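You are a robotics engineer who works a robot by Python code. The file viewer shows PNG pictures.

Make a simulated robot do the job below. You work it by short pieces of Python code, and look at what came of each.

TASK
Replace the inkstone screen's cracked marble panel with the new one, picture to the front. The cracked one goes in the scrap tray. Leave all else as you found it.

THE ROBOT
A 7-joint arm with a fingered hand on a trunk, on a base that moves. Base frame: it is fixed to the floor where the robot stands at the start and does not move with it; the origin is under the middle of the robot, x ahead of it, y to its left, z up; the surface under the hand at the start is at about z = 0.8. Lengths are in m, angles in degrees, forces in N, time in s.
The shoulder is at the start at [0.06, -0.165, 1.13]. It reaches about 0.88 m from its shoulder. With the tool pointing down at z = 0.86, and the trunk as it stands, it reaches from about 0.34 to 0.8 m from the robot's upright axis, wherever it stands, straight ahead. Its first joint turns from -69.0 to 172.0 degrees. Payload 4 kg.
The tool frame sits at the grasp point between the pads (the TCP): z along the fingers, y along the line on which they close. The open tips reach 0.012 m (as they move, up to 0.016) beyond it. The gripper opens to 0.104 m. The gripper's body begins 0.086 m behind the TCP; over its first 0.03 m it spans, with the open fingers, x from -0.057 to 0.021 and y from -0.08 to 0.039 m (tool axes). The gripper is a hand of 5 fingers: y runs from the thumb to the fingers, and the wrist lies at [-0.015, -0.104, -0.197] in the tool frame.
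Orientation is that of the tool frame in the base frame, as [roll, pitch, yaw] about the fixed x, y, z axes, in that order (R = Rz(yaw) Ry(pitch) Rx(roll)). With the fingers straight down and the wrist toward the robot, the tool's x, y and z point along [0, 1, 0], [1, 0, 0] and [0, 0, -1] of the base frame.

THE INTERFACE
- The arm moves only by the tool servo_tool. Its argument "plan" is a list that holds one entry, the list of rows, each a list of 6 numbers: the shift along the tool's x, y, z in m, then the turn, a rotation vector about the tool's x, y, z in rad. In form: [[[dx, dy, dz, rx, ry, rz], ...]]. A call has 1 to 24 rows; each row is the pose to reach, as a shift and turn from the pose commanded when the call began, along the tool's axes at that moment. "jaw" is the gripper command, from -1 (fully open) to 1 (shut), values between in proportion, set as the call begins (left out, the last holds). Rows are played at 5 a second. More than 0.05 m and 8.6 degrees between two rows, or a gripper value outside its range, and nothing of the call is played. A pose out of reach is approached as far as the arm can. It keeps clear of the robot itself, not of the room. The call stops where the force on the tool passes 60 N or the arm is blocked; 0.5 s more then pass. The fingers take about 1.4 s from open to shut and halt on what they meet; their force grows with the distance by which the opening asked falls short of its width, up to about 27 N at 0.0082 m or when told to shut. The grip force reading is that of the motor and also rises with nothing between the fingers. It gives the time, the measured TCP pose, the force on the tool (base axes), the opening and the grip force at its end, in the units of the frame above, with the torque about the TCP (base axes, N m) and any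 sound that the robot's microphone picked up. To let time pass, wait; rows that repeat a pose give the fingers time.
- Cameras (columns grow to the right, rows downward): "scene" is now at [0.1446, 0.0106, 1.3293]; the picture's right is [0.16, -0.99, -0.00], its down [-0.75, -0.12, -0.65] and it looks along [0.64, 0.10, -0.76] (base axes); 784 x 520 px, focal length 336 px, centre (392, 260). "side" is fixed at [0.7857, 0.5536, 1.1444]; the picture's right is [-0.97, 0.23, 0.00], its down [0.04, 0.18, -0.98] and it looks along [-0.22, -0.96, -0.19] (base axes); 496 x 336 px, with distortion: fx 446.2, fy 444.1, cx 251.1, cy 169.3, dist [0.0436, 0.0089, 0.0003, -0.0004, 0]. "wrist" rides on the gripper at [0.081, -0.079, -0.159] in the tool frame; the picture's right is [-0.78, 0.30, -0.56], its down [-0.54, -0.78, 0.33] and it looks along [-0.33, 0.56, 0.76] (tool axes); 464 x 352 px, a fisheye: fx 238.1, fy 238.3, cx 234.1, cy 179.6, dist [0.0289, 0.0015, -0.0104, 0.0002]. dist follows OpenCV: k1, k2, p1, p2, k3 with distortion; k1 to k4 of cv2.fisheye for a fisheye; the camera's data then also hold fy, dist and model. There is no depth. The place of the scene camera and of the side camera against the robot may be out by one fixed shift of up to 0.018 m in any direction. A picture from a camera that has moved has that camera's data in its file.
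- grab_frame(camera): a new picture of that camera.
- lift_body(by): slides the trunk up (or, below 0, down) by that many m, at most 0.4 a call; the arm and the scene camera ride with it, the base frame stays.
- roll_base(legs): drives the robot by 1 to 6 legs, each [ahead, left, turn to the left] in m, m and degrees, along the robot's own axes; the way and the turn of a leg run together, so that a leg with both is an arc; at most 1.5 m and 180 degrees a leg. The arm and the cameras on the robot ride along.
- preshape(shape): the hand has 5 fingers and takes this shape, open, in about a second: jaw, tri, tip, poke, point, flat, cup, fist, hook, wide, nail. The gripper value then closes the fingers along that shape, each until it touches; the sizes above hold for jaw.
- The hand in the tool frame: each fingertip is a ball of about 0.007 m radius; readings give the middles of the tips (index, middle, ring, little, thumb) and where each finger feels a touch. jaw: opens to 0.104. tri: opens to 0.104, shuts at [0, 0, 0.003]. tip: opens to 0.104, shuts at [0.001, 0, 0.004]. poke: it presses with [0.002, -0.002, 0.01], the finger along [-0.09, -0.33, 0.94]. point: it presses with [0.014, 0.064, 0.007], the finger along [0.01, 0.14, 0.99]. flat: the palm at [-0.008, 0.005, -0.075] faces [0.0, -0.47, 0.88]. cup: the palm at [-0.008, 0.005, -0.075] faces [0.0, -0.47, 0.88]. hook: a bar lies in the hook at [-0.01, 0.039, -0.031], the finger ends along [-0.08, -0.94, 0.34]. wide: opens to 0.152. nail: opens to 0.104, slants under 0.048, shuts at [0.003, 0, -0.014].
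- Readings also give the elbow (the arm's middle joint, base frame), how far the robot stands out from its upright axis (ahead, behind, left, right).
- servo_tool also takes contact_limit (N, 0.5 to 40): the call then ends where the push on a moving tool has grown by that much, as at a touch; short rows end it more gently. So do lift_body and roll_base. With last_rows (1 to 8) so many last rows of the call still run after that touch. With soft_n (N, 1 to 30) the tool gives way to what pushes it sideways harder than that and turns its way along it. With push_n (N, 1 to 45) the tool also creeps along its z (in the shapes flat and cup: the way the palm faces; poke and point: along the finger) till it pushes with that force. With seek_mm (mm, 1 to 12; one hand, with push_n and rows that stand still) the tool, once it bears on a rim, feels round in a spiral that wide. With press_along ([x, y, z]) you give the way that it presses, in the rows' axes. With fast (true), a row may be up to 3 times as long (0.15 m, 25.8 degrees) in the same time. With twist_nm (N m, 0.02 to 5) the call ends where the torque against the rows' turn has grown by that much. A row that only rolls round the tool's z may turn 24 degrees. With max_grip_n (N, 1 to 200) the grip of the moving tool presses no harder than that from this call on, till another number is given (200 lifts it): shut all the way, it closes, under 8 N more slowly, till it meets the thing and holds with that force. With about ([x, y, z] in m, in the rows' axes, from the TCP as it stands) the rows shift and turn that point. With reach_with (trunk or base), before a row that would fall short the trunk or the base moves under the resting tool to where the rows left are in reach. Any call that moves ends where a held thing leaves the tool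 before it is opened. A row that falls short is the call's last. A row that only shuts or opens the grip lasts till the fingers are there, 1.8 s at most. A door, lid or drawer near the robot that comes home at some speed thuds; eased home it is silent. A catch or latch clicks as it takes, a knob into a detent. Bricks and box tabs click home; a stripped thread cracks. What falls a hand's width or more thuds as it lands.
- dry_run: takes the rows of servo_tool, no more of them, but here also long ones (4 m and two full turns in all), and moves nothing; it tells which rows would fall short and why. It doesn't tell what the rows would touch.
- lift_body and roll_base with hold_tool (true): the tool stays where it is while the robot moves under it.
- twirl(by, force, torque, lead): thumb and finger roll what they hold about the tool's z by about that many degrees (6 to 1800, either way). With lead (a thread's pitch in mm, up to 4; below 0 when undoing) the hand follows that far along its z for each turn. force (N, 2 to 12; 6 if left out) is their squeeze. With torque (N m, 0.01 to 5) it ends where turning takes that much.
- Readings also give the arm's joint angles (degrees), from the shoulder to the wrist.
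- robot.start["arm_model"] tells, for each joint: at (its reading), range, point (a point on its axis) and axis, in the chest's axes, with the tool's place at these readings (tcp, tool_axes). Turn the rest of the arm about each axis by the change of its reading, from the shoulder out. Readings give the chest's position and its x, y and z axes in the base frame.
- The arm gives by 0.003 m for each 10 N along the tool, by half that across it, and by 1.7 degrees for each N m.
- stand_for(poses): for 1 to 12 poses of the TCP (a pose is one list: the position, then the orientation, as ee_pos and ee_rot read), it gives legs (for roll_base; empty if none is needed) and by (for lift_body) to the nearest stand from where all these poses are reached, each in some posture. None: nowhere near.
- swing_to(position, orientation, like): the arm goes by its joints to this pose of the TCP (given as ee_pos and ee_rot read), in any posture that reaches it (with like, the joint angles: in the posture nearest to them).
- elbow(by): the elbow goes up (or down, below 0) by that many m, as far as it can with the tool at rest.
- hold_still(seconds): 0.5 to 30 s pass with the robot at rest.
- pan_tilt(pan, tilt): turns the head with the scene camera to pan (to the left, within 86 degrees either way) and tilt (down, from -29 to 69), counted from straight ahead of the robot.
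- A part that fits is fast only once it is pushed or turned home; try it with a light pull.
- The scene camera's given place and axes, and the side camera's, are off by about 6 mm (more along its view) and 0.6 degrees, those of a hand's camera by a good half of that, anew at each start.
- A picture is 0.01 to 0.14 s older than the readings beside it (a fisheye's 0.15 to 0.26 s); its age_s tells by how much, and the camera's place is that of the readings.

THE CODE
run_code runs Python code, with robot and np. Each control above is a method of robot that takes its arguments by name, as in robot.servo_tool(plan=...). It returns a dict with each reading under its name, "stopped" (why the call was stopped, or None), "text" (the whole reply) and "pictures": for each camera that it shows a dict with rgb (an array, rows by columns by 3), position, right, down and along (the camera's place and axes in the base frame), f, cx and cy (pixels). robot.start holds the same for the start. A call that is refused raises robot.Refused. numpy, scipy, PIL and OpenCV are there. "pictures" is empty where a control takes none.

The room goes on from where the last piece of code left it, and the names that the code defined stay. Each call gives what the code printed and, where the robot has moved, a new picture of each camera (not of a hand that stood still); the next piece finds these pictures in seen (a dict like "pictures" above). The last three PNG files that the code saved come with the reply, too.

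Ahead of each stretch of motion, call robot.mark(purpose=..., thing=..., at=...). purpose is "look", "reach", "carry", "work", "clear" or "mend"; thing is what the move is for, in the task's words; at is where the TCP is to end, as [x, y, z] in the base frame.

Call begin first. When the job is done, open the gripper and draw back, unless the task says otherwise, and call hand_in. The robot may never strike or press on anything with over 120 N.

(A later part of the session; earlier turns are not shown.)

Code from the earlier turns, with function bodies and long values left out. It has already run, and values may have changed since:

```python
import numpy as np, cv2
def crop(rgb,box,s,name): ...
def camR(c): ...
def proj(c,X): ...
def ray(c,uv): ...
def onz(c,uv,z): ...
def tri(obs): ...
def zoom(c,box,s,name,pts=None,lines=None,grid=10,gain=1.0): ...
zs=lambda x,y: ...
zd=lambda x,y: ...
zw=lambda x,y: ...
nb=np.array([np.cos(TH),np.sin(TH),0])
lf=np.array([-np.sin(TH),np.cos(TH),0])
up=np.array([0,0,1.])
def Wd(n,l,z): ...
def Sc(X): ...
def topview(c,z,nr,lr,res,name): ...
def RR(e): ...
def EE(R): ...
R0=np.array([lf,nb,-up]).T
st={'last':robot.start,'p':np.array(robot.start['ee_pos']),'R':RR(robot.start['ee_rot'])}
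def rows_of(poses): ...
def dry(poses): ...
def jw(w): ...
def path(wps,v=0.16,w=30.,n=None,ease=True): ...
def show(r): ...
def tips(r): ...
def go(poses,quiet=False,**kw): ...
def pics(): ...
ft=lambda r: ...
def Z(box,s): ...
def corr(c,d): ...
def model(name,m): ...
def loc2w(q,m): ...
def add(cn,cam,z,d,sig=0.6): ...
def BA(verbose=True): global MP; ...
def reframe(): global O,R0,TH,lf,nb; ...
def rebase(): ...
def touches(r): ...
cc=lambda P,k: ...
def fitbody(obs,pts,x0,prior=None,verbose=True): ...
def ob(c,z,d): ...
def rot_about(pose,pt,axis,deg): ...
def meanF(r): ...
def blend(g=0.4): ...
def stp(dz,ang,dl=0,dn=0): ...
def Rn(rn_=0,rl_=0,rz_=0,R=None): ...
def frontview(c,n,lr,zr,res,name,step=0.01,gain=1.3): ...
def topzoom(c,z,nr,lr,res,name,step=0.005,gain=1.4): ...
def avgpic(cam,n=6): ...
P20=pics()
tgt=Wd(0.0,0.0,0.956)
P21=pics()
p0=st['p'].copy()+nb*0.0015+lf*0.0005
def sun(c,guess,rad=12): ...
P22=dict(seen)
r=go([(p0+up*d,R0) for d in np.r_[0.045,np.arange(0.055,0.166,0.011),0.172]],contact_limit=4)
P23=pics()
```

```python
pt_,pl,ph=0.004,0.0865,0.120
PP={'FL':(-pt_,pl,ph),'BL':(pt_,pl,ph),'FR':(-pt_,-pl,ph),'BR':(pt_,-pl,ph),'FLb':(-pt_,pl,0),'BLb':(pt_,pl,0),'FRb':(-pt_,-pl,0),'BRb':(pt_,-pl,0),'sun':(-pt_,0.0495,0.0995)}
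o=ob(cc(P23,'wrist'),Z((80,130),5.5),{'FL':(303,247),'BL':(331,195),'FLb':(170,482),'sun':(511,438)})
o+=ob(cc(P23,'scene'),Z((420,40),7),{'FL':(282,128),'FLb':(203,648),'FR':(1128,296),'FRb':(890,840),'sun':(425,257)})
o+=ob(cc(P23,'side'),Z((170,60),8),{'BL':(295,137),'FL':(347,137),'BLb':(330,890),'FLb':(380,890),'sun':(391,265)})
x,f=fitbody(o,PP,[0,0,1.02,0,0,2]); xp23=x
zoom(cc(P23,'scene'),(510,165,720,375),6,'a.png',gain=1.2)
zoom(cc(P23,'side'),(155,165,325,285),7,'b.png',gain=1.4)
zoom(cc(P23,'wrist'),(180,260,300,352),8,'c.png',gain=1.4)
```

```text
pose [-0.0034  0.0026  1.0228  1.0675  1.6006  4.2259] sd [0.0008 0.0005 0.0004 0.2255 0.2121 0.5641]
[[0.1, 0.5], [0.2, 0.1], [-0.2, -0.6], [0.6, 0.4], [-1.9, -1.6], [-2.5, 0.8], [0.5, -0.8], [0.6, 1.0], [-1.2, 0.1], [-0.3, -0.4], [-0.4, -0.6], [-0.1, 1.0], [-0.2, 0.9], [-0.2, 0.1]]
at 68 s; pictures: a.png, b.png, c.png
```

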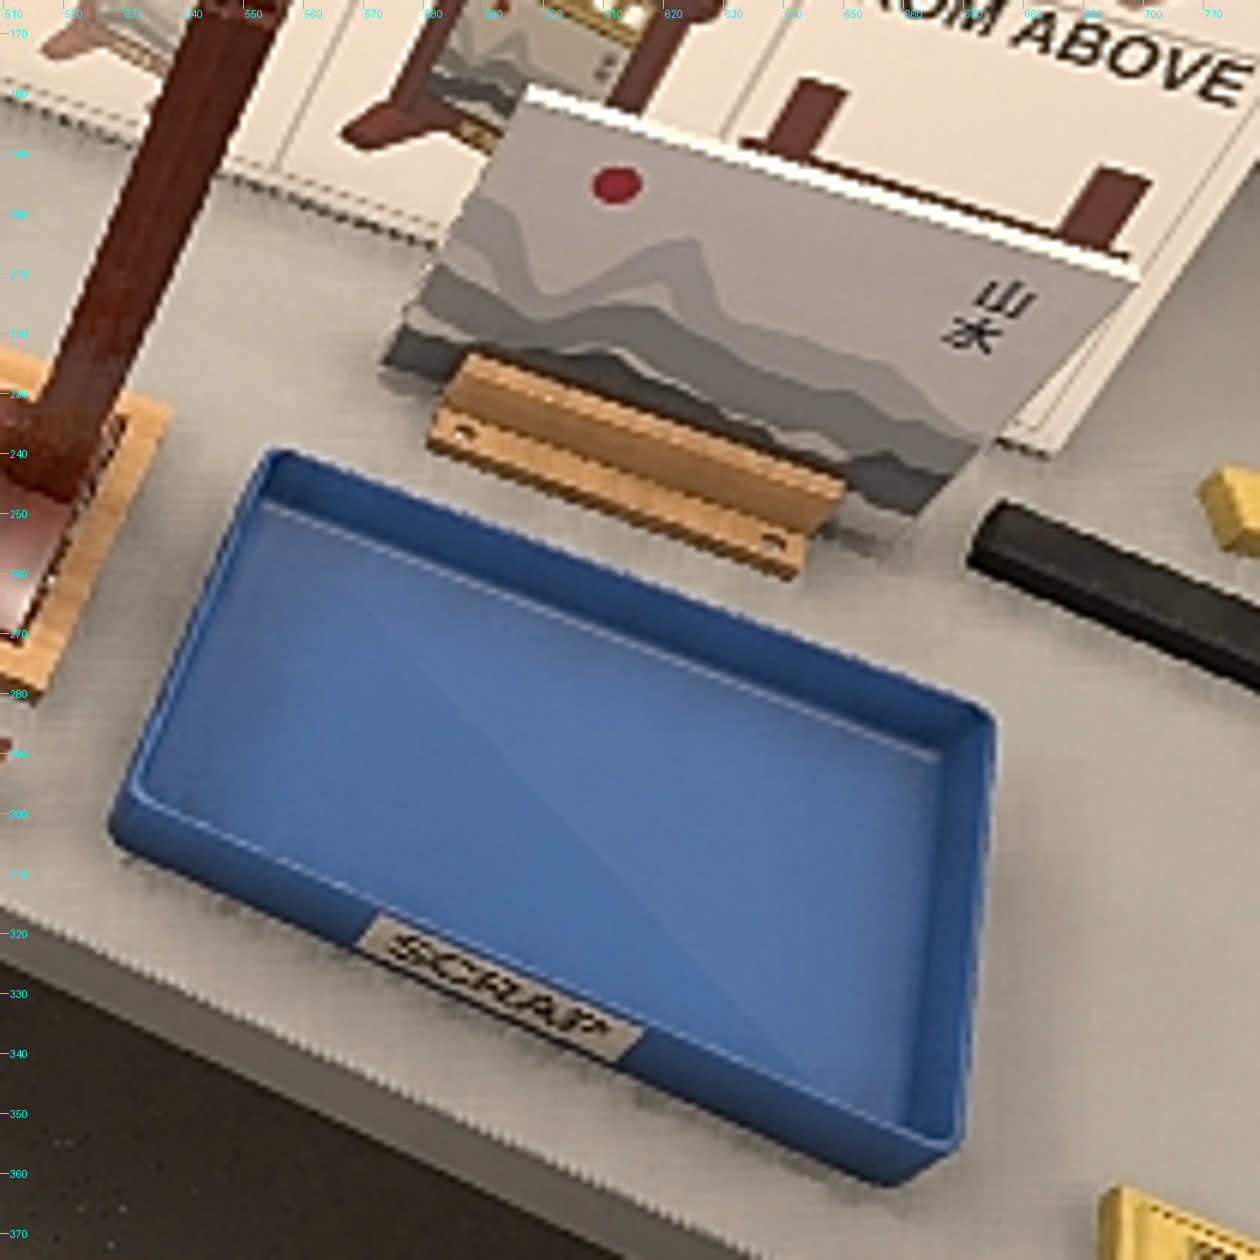

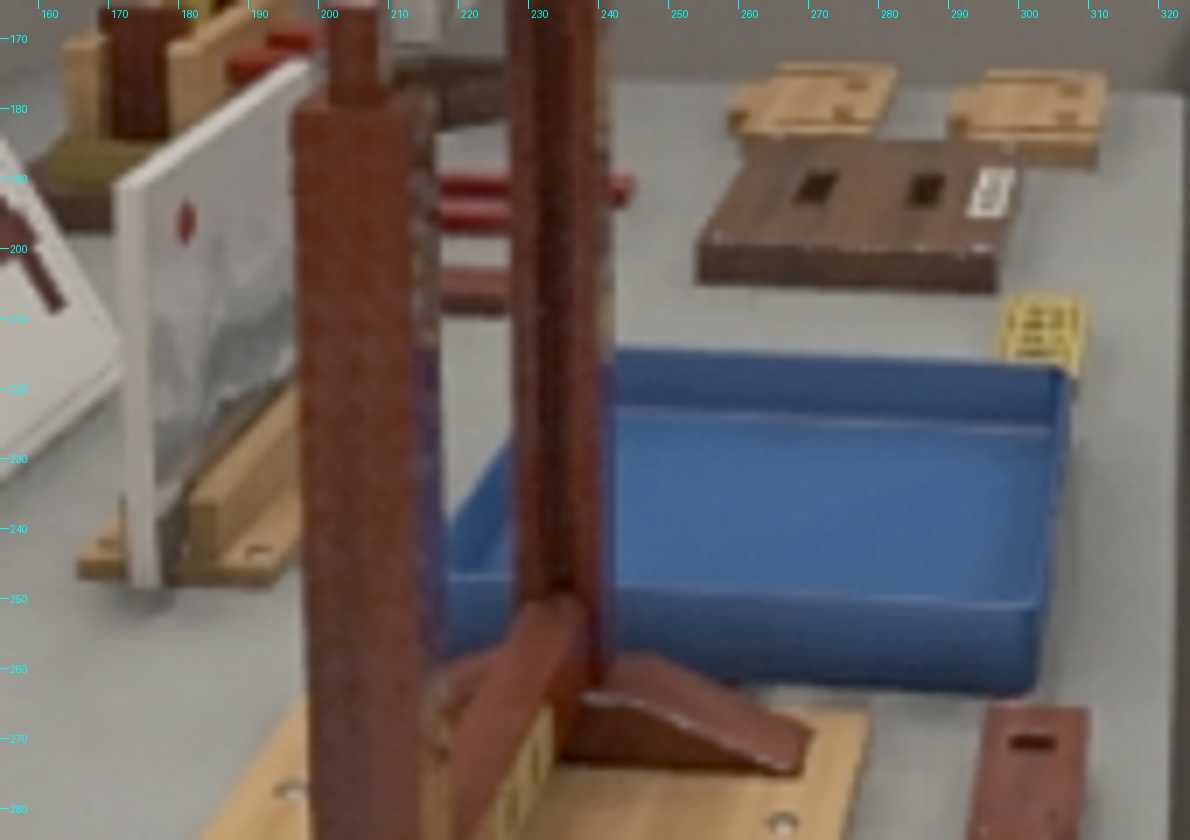

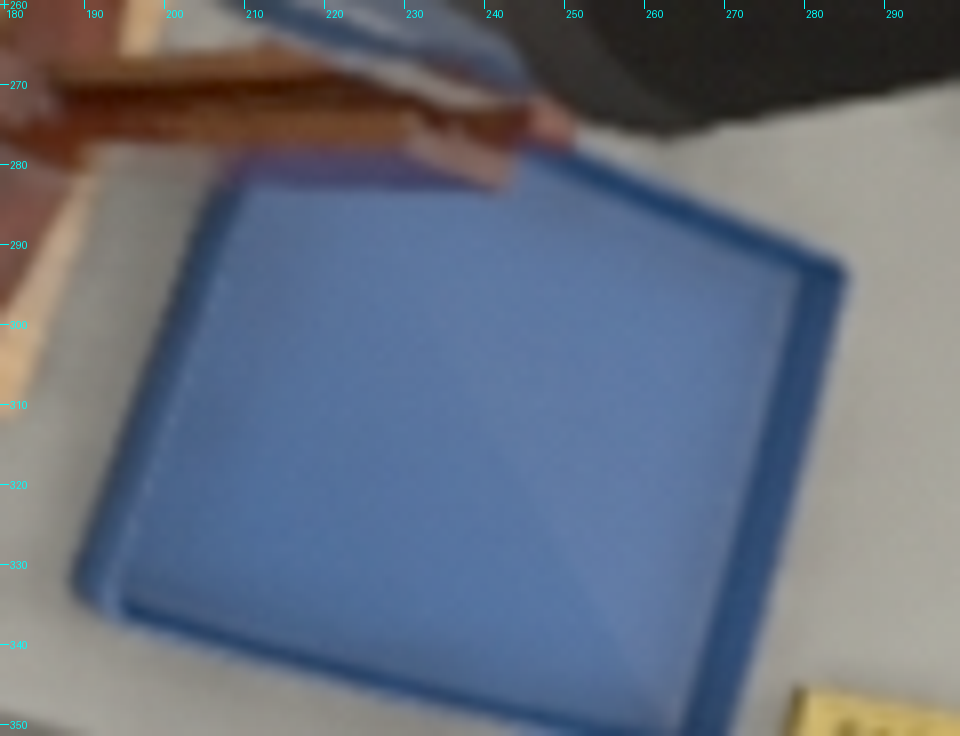

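```python
zs_=Z((510,165),6); zd_=Z((155,165),7); zw_=Z((180,260),8)
sc,sd_,sw=cc(P23,'scene'),cc(P23,'side'),cc(P23,'wrist')
for k,o in {'tFLtop':[(sc,zs_(130,795)),(sd_,zd_(1040,603)),(sw,zw_(110,617))],
            'tFRtop':[(sc,zs_(958,1150)),(sd_,zd_(1070,368))],
            'tBRtop':[(sc,zs_(999,712)),(sw,zw_(850,265))],
            'tBRfloor':[(sc,zs_(942,760)),(sw,zw_(800,275))]}.items():
    X,e=tri(o); print(k,Sc(X),e)
print('floor BL',Sc(onz(sc,zs_(262,500),0.804)),'BR',Sc(onz(sc,zs_(942,760),0.804)),'top BL',Sc(onz(sc,zs_(270,445),0.827)))
o=ob(sc,zs_,{'FL':(524,99),'BL':(531,85),'FR':(1139,283),'BR':(1141,268),'FLb':(380,362),'sun':(617,185)})
o+=ob(sd_,zd_,{'BL':(113,187),'FL':(142,187),'BLb':(131,586),'FLb':(160,586),'sun':(186,222)})
x,f=fitbody(o,PP,[0.14,-0.26,0.81,0,0,0])
def laypose(phi,n0=0.040,lc=-0.26,rad=0.105,zf=0.804,yaw=0.):
    # pivot = front-bottom edge of the panel; phi = tilt from upright, top toward the robot
    a=np.radians(phi); zt=np.array([np.sin(a),-np.cos(a)]); yt=np.array([np.cos(a),np.sin(a)])
    q=np.array([n0-0.004,zf])-rad*zt+0.005*yt
    return Wd(q[0],lc,q[1]),Rn(0,-phi,0,R=Rn(0,0,yaw))
for phi in (0,20,40,50): p,R=laypose(phi); print(phi,Sc(p),np.array([nb,lf,up])@R[:,2])
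dry([(Wd(0,0,1.155),R0),(Wd(-0.0,-0.22,1.15),R0),(Wd(0.03,-0.26,0.95),R0)]+[laypose(a) for a in (0,15,30,40,50)]+[(Wd(-0.05,-0.26,0.835),Rn(0,-35,0))])
```

```text
tFLtop [-0.114  -0.1525  0.8292] [array([ 0., -0.]), array([-0.2,  0. ]), array([-0.1,  0.2])]
tFRtop [-0.1124 -0.3689  0.8282] [array([-0.7,  0.8]), array([-0.5, -0.5])]
tBRtop [ 0.0543 -0.3691  0.8278] [array([-0.6,  0.2]), array([ 0.3, -0.1])]
tBRfloor [ 0.0498 -0.3667  0.8066] [array([ 0.1, -0. ]), array([-0.1,  0. ])]
floor BL [ 0.0529 -0.1567  0.804 ] BR [ 0.0524 -0.3678  0.804 ] top BL [ 0.0547 -0.1507  0.827 ]
pose [ 0.1411 -0.259   0.8083  0.6845  0.1975  1.1761] sd [0.0012 0.0009 0.0008 0.4881 0.4654 0.762 ]
[[0.1, -0.3], [-0.3, -0.1], [1.0, 0.1], [0.7, -0.0], [-1.7, 0.5], [-0.3, 0.1], [0.2, -0.6], [0.1, -0.5], [-0.1, 1.0], [-0.3, 1.1], [-0.2, 0.1]]
0 [ 0.041 -0.26   0.909] [ 0.  0. -1.]
20 [ 0.0048 -0.26    0.9044] [ 0.342   0.     -0.9397]
40 [-0.0277 -0.26    0.8876] [ 0.6428  0.     -0.766 ]
50 [-0.0412 -0.26    0.8753] [ 0.766   0.     -0.6428]
every row is in reach
fingertips at the last pose, as now bent (base frame): [[0.542, -0.294, 0.837], [0.535, -0.312, 0.838], [0.483, -0.308, 0.887], [0.475, -0.317, 0.892], [0.524, -0.299, 0.828]]
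at 68 s; pictures: scene, wrist, side
```

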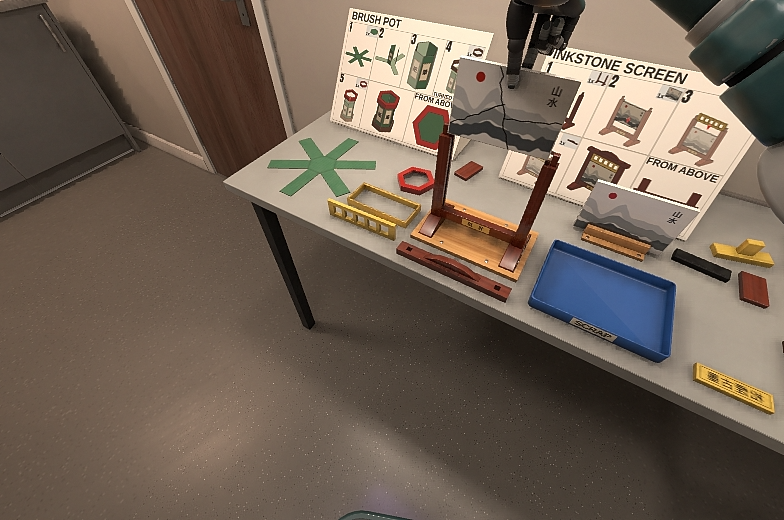

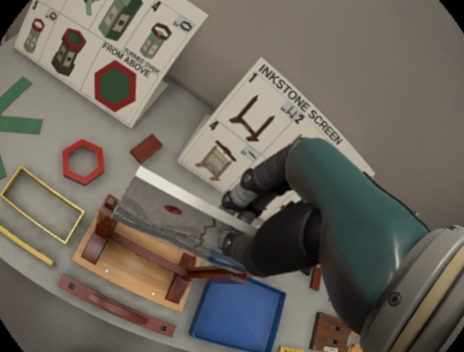

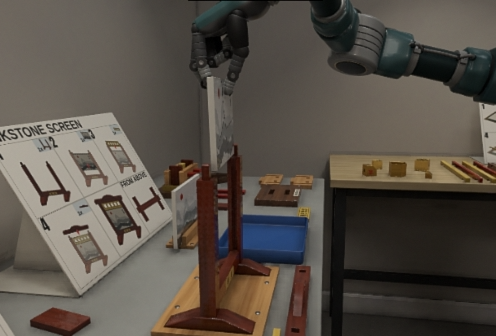

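```python
Ry=Rn(-0.8,0,-4)
robot.mark(purpose='carry',thing='cracked marble panel',at=list(map(float,Wd(0.04,-0.26,0.909))))
r=go(path([(Wd(0.0015,0.0,1.156),R0),(Wd(0.012,-0.11,1.166),Rn(0,0,-1.5)),(Wd(0.03,-0.235,1.135),Rn(-0.5,0,-3.5)),(Wd(0.038,-0.261,1.02),Ry),(Wd(0.04,-0.262,0.945),Ry)],v=0.14))
P24=pics(); r24=r
print(sun(P24['wrist'],(174,206)),r['elbow'])
zoom(cc(P24,'wrist'),(80,130,330,320),5.5,'a.png',gain=1.5)
zoom(cc(P24,'scene'),(510,145,720,355),6,'b.png',gain=1.2)
zoom(cc(P24,'side'),(155,125,325,285),7,'c.png',gain=1.4)
```

```text
t 72.9 stop None | nlz [ 0.0397 -0.2629  0.9453] cmd [ 0.04  -0.262  0.945] | rot vs R0 (n,l,z) [-1.01 -0.17 -3.96]
   F nlz [ 0.33 -0.51 -4.3 ] T [-0.009 -0.004  0.01 ] w 0.002 gf 15.5
    {'touch': [[0.0078, 0.0031, 0.0047], [-0.009, 0.0035, 0.0037], None, None, [0.0002, -0.0048, 0.0029]], 'joint angles': [83.7, 62.2, -78.1, 96.6, 54.7, -79.0, 61.8], "joints allow a turn about the tool's z of": [130.0, -140.0]}
[173.4978 207.7362] [0.2351, -0.4572, 1.1117]
at 73 s; pictures: scene, wrist, side, a.png, b.png, c.png
```

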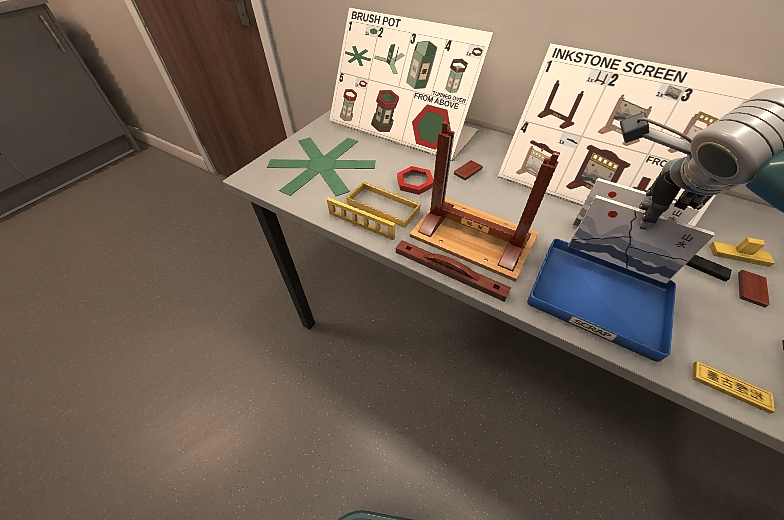

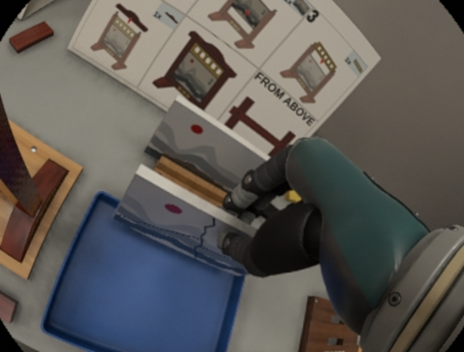

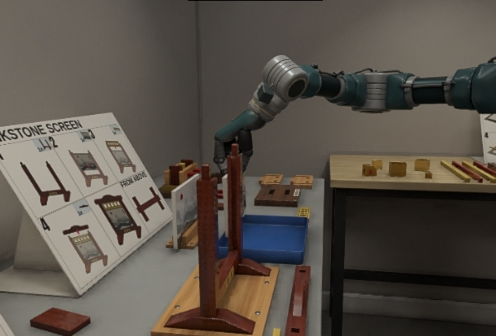

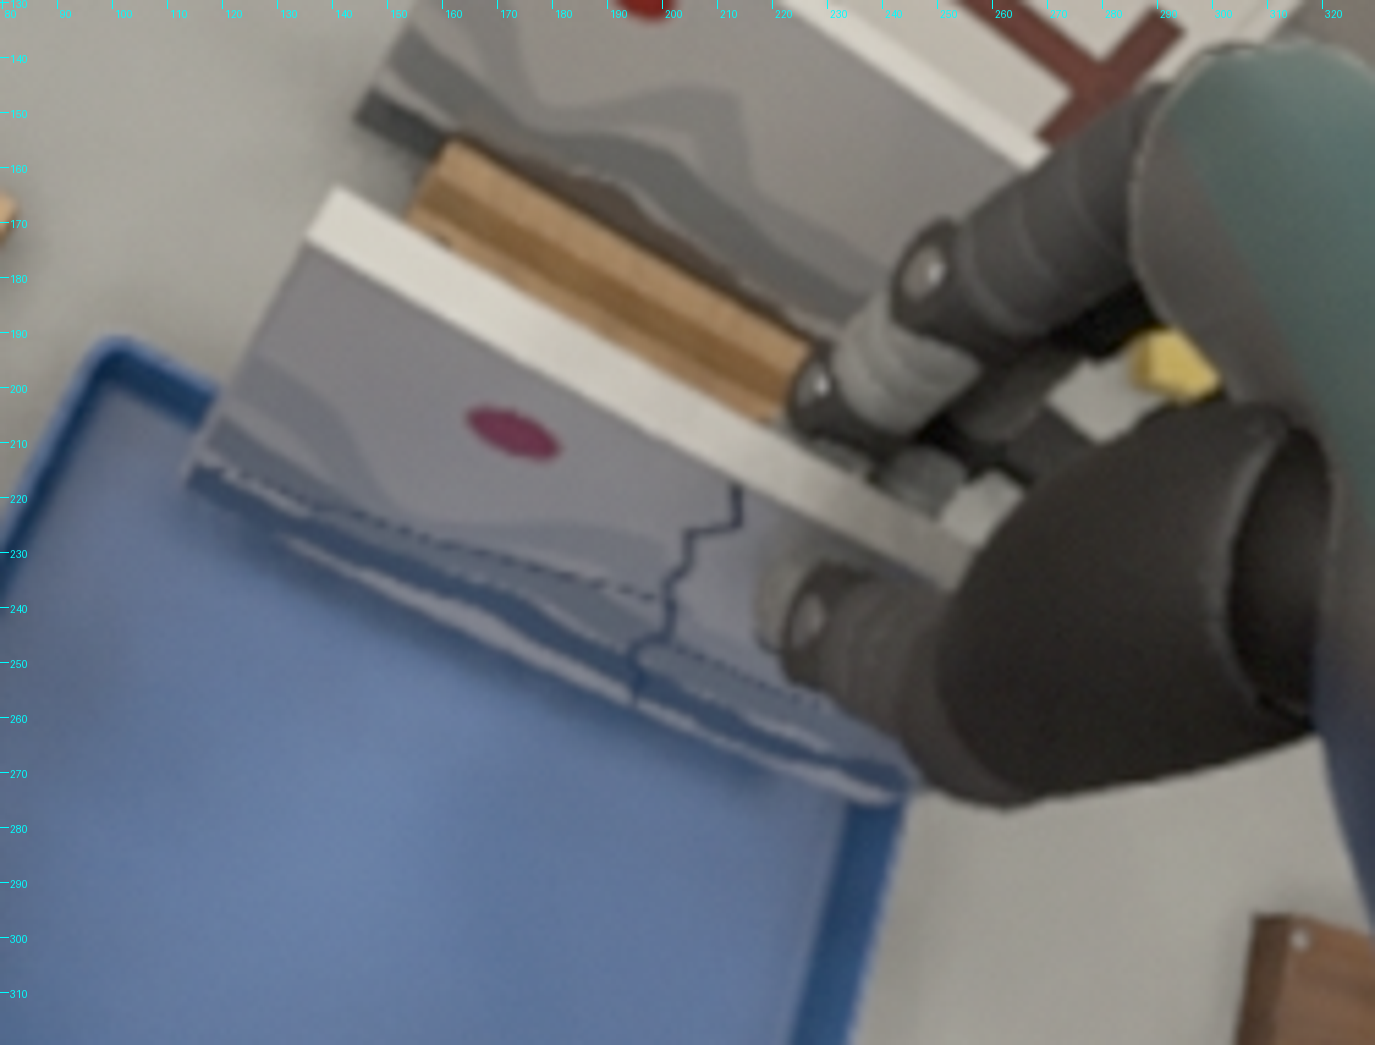

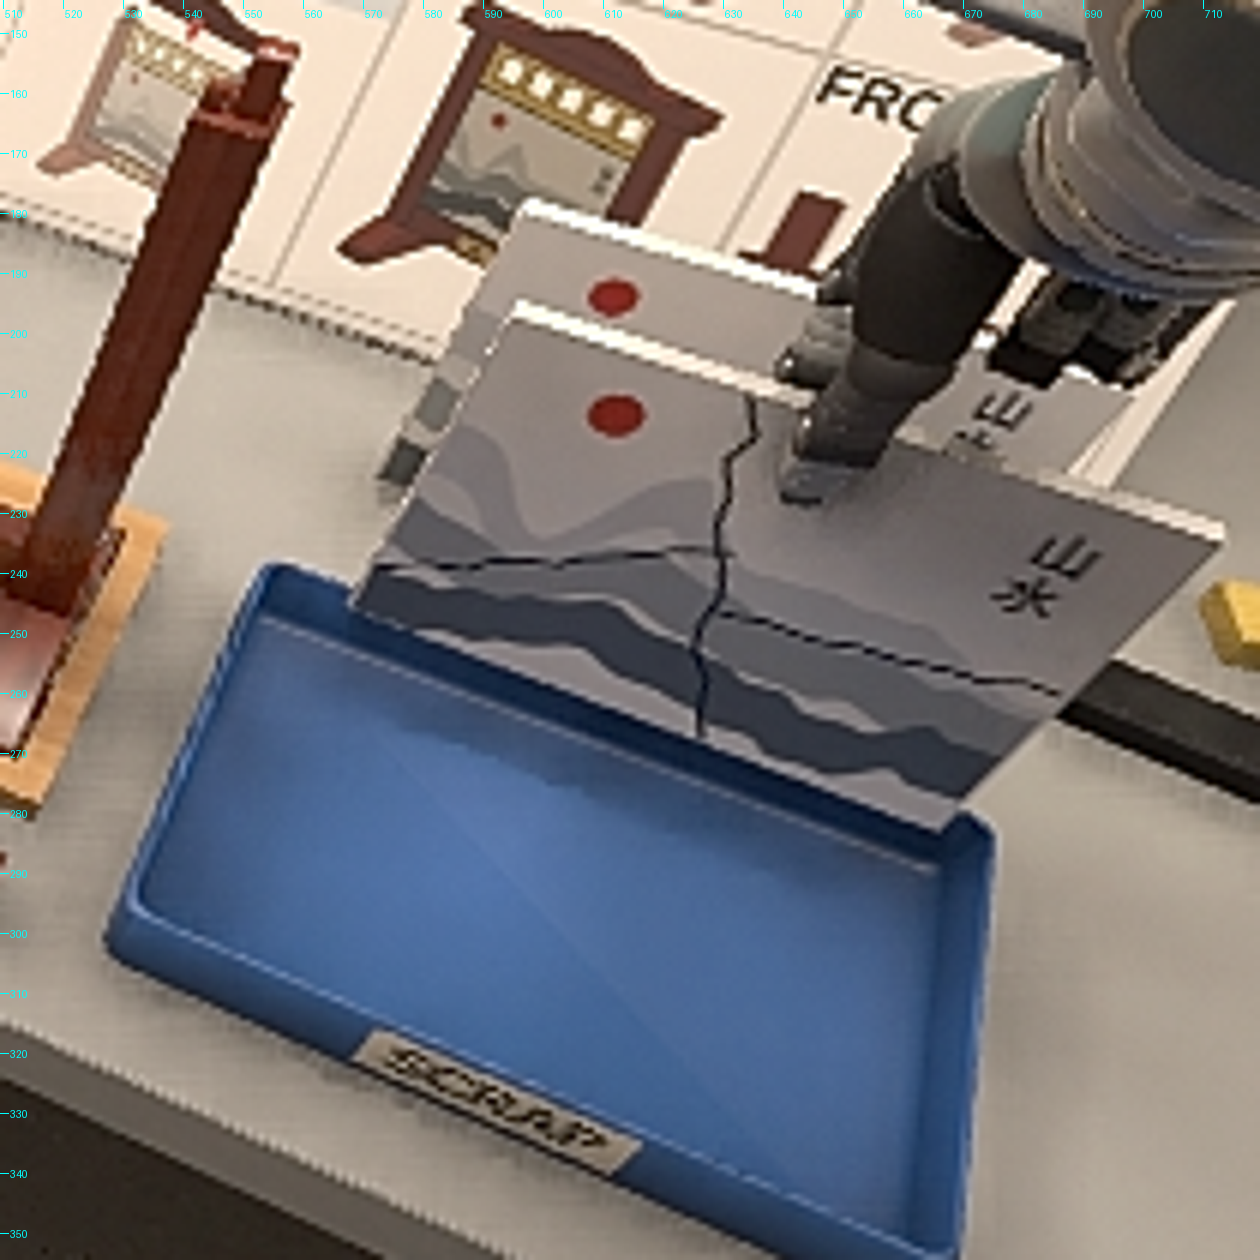

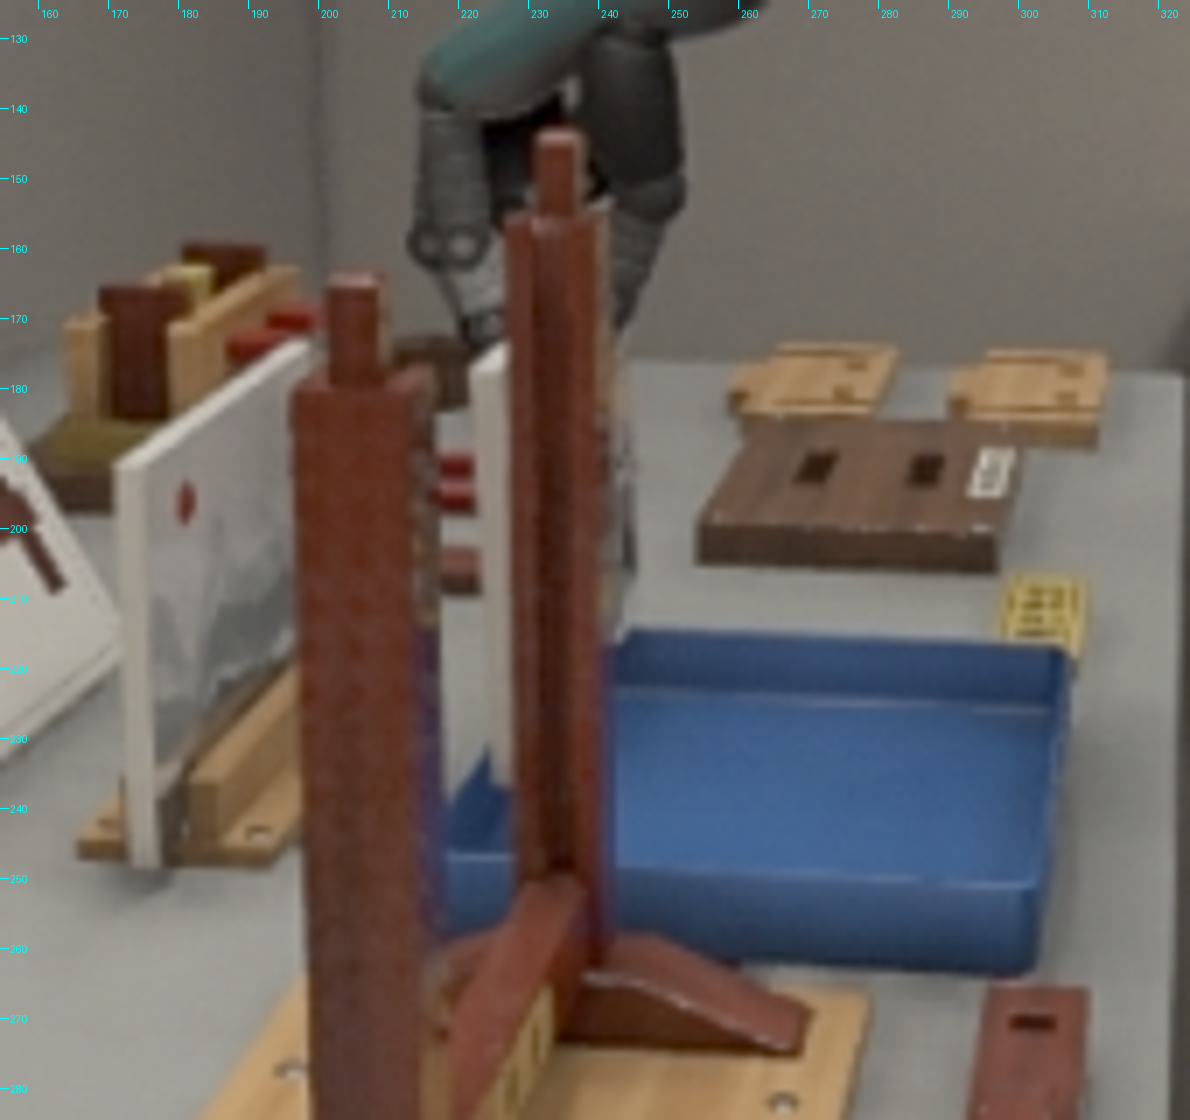

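```python
zs_=Z((510,145),6); zd_=Z((155,125),7); zw_=Z((80,130),5.5)
sc,sd_,sw=cc(P24,'scene'),cc(P24,'side'),cc(P24,'wrist')
o=ob(sw,zw_,{'FL':(304,238),'BL':(333,185),'FLb':(181,483),'sun':(513,433),'FRb':(890,807)})
o+=ob(sc,zs_,{'FL':(512,316),'FLb':(352,607),'FR':(1222,546),'FRb':(942,832),'sun':(615,415)})
o+=ob(sd_,zd_,{'BL':(470,370),'FL':(500,370),'BLb':(490,783)})
x,f=fitbody(o,PP,[0.04,-0.26,0.84,0,0,0]); xp24=x
for k in ('FLb','BLb','FRb','BRb'): print(k,f(PP[k]))
print('tray BL',Sc(onz(sw,zw_(105,335),0.828)),Sc(onz(sc,zs_(270,560),0.828)))
```

```text
pose [ 0.0319 -0.2635  0.8409 -1.3088  1.67   -1.7605] sd [0.0005 0.0004 0.0005 0.2002 0.3106 0.2737]
[[0.1, 0.0], [0.3, 0.2], [0.3, -1.0], [0.2, 0.5], [-1.6, -0.2], [-1.8, -0.7], [-1.5, 0.3], [1.7, -1.0], [0.8, 0.6], [-1.1, -0.3], [0.2, -0.0], [-0.0, 0.0], [0.4, 0.5]]
FLb [ 0.0306 -0.177   0.839 ]
BLb [ 0.0386 -0.1772  0.8388]
FRb [ 0.0253 -0.3498  0.8431]
BRb [ 0.0333 -0.3501  0.8428]
tray BL [ 0.0521 -0.1494  0.828 ] [ 0.0535 -0.1516  0.828 ]
at 73 s; pictures: none, as the robot has not moved
```

```python
Ry2=Rn(0.2,0,-2.6)
rows=[(Wd(0.042,-0.261,0.939),Rn(-0.4,0,-3.4)),(Wd(0.044,-0.260,0.930),Ry2),(Wd(0.046,-0.260,0.921),Ry2),(Wd(0.0465,-0.26,0.915),Ry2),(Wd(0.0465,-0.26,0.911),Ry2),(Wd(0.0465,-0.26,0.908),Ry2),(Wd(0.0465,-0.26,0.905),Ry2),(Wd(0.0465,-0.26,0.902),Ry2)]
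r=go(rows,contact_limit=4)
print(touches(r))
P25=pics(); r25=r
zoom(cc(P25,'wrist'),(80,130,330,320),5.5,'a.png',gain=1.5)
zoom(cc(P25,'scene'),(510,145,720,355),6,'b.png',gain=1.2)
```

```text
t 75.4 stop stopped in row 8: the force on the tool changed by as much as was asked; the commanded pose now lies on the row's line, as far along as the tool got | nlz [ 0.0473 -0.2604  0.913 ] cmd [ 0.0473 -0.2604  0.913 ] | rot vs R0 (n,l,z) [-0.1   0.1  -2.56]
   F nlz [-0.08  0.18 -3.1 ] T [-0.002  0.032 -0.01 ] w 0.0019 gf 15.9
    {'touch': [[0.0076, 0.0026, 0.0044], [-0.009, 0.0047, 0.0043], None, None, [0.0006, -0.0052, 0.0027]], 'joint angles': [80.4, 62.0, -79.8, 94.9, 53.2, -73.2, 62.2], "joints allow a turn about the tool's z of": [130.0, -130.0], 'stopped in row 8': "the force on the tool changed by as much as was asked; the commanded pose now lies on the row's line, as far along as the tool got"}
[array([ 0.0503, -0.253 ,  0.9086]), array([ 0.0516, -0.2696,  0.9087]), None, None, array([ 0.0422, -0.2596,  0.9103])]
at 75 s; pictures: scene, wrist, side, a.png, b.png
```

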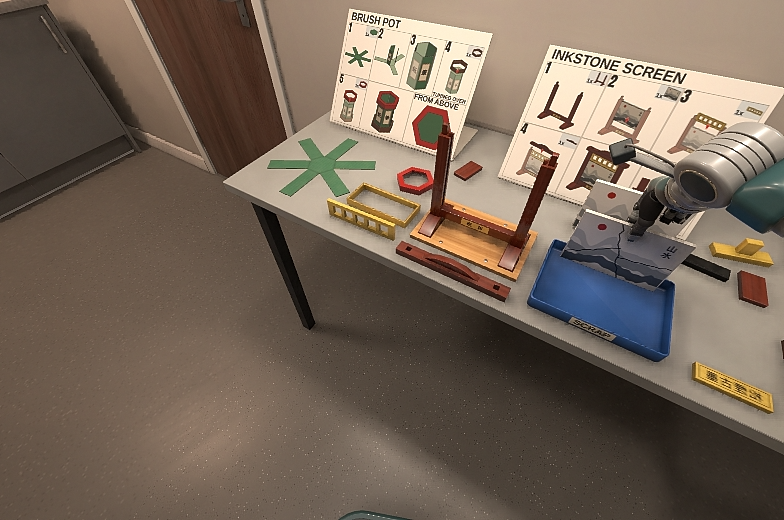

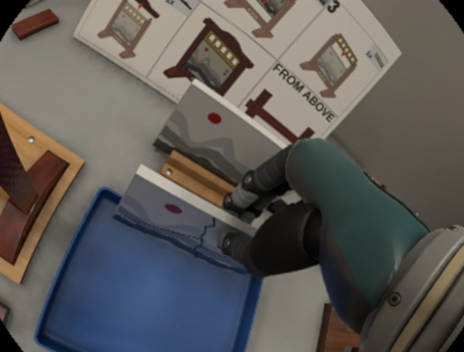

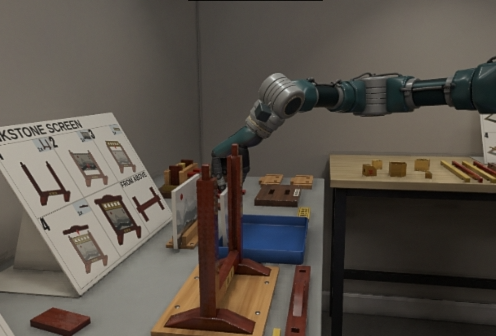

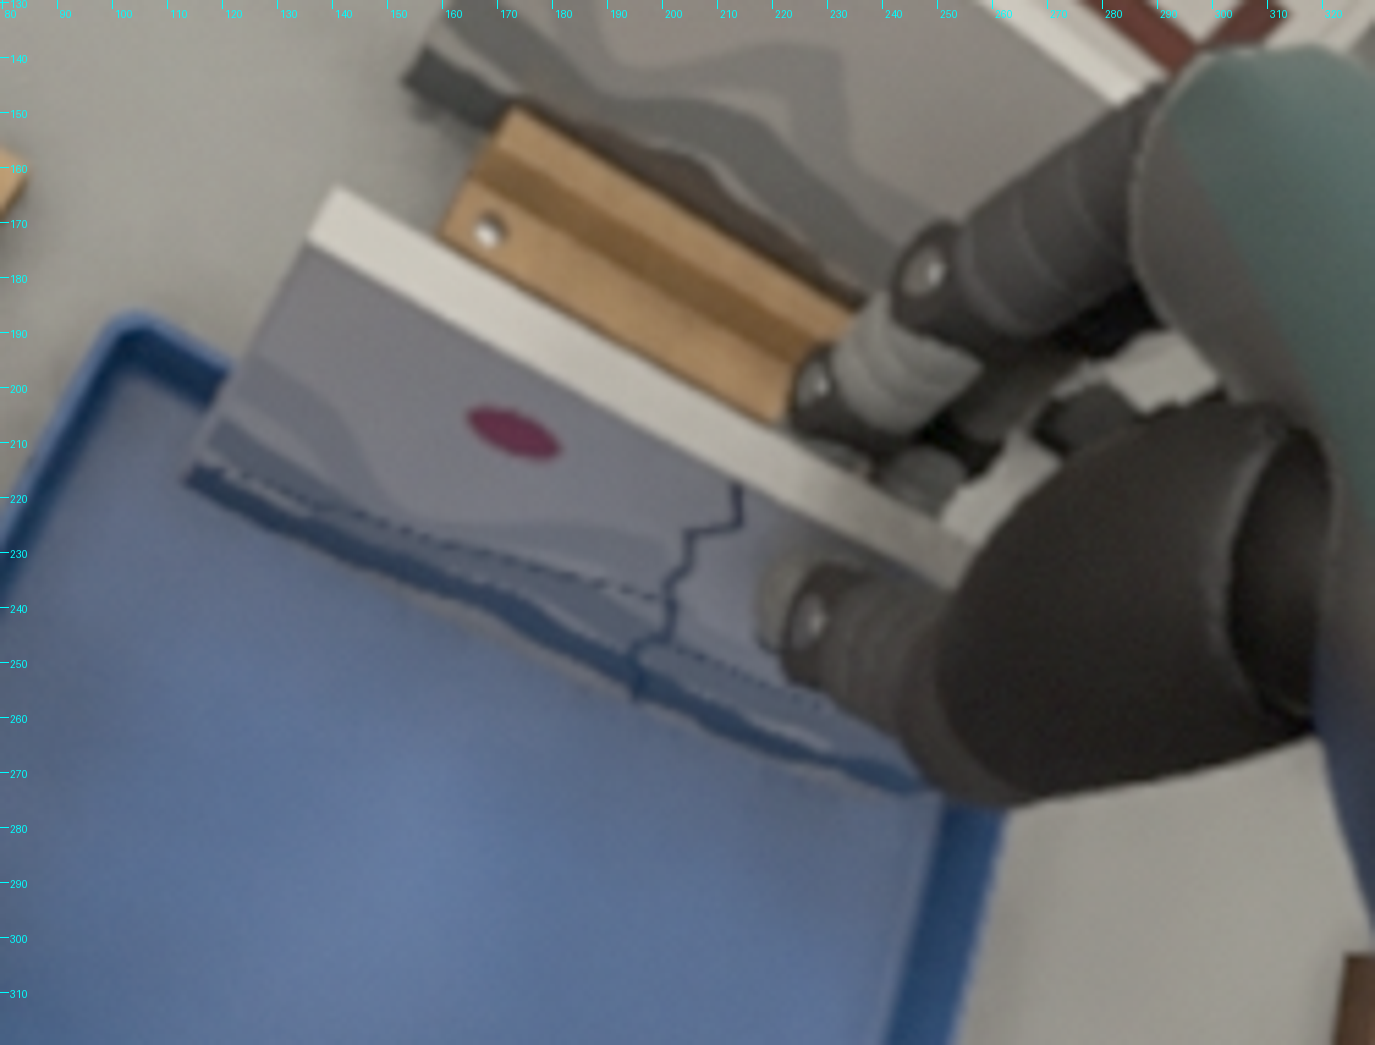

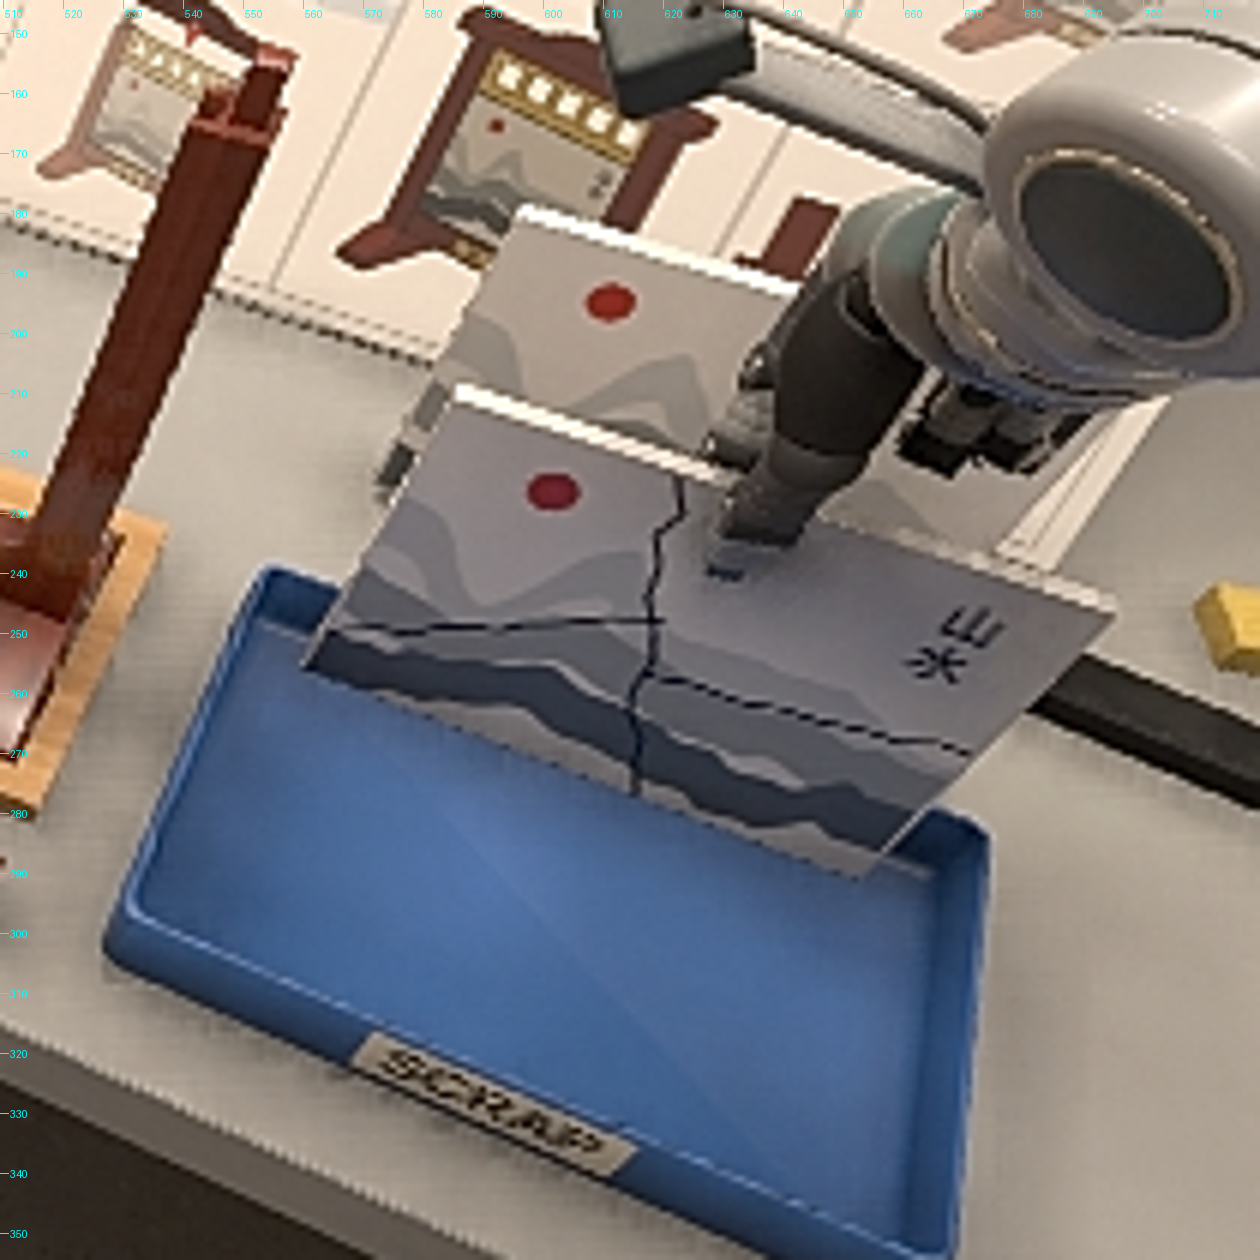

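```python
st['p']=Wd(0.047,-0.2603,0.9128); st['R']=Ry2
piv=Wd(0.036,-0.26,0.8065); base=(st['p']-up*0.001,Ry2)
PHI=48
tiprows=[rot_about(base,piv,lf,-a) for a in (2,6,12,18,24,30,36,41,45,PHI)]
Rt=tiprows[-1][1]
def thumb_at(rr,th,w=0.04):
    tip=Wd(0.036-rr*np.sin(np.radians(th)),-0.26,0.8065+rr*np.cos(np.radians(th)))
    return (tip-Rt@np.array([0,-(w/2+0.007),0.003]),Rt)
out=[thumb_at(*a) for a in ((0.108,58),(0.113,63),(0.116,68),(0.119,72),(0.125,75),(0.133,76),(0.139,76))]
for p,R in [tiprows[-1]]+out: print(Sc(p))
d=dry(tiprows+out)
```

```text
[-0.0349 -0.2603  0.8851]
[-0.0398 -0.2612  0.8858]
[-0.0489 -0.2612  0.8799]
[-0.0557 -0.2612  0.872 ]
[-0.0614 -0.2612  0.8653]
[-0.0689 -0.2612  0.8609]
[-0.0772 -0.2612  0.8607]
[-0.0831 -0.2612  0.8622]
every row is in reach
fingertips at the last pose, as now bent (base frame): [[0.51, -0.284, 0.863], [0.503, -0.3, 0.864], [0.442, -0.291, 0.9], [0.432, -0.3, 0.903], [0.495, -0.286, 0.851]]
at 75 s; pictures: scene, wrist, side
```

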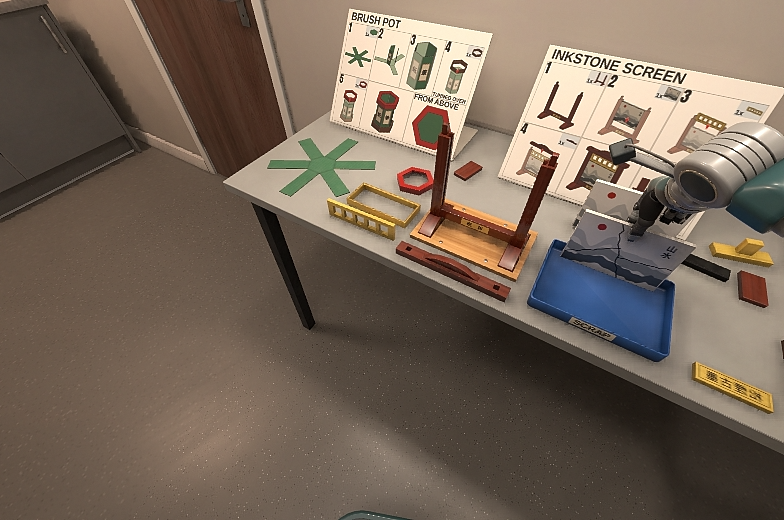

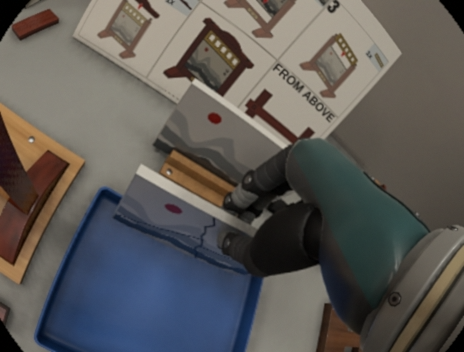

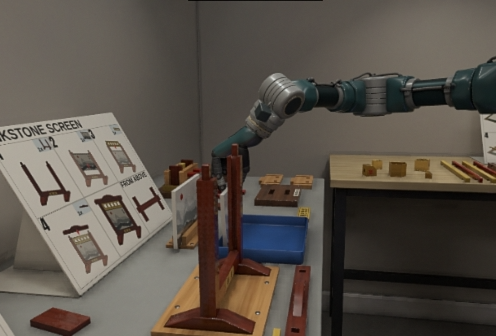

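```python
tiprows=[rot_about(base,piv,lf,-a) for a in (1.5,4.5,8.5,13,17.5,22,26.5,31,35.5,40,43.5,46.5,PHI)]
robot.mark(purpose='carry',thing='cracked marble panel',at=list(map(float,tiprows[-1][0])))
r=go(tiprows)
print(touches(r),r['elbow'])
P26=pics(); r26=r
zoom(cc(P26,'side'),(200,150,380,285),7,'c.png',gain=1.4,pts=ft(r))
zoom(cc(P26,'wrist'),(60,100,340,350),4.5,'a.png',gain=1.5)
```

```text
t 78.4 stop None | nlz [-0.0359 -0.2607  0.8843] cmd [-0.0349 -0.2603  0.8851] | rot vs R0 (n,l,z) [  1.08 -48.02  -2.13]
   F nlz [-0.07 -0.35 -2.3 ] T [0.028 0.012 0.01 ] w 0.0019 gf 16.2
    {'touch': [[0.0085, 0.0021, 0.0042], [-0.0094, 0.0031, 0.0036], None, None, [0.0001, -0.0045, 0.0024]], 'joint angles': [57.1, 70.1, -91.5, 124.9, -26.3, -82.8, 110.7], "joints allow a turn about the tool's z of": [60.0, -70.0]}
[array([-0.0311, -0.2523,  0.8833]), array([-0.0313, -0.2702,  0.8839]), None, None, array([-0.0371, -0.2604,  0.8794])] [0.1761, -0.4767, 1.0544]
at 78 s; pictures: scene, wrist, side, c.png, a.png
```

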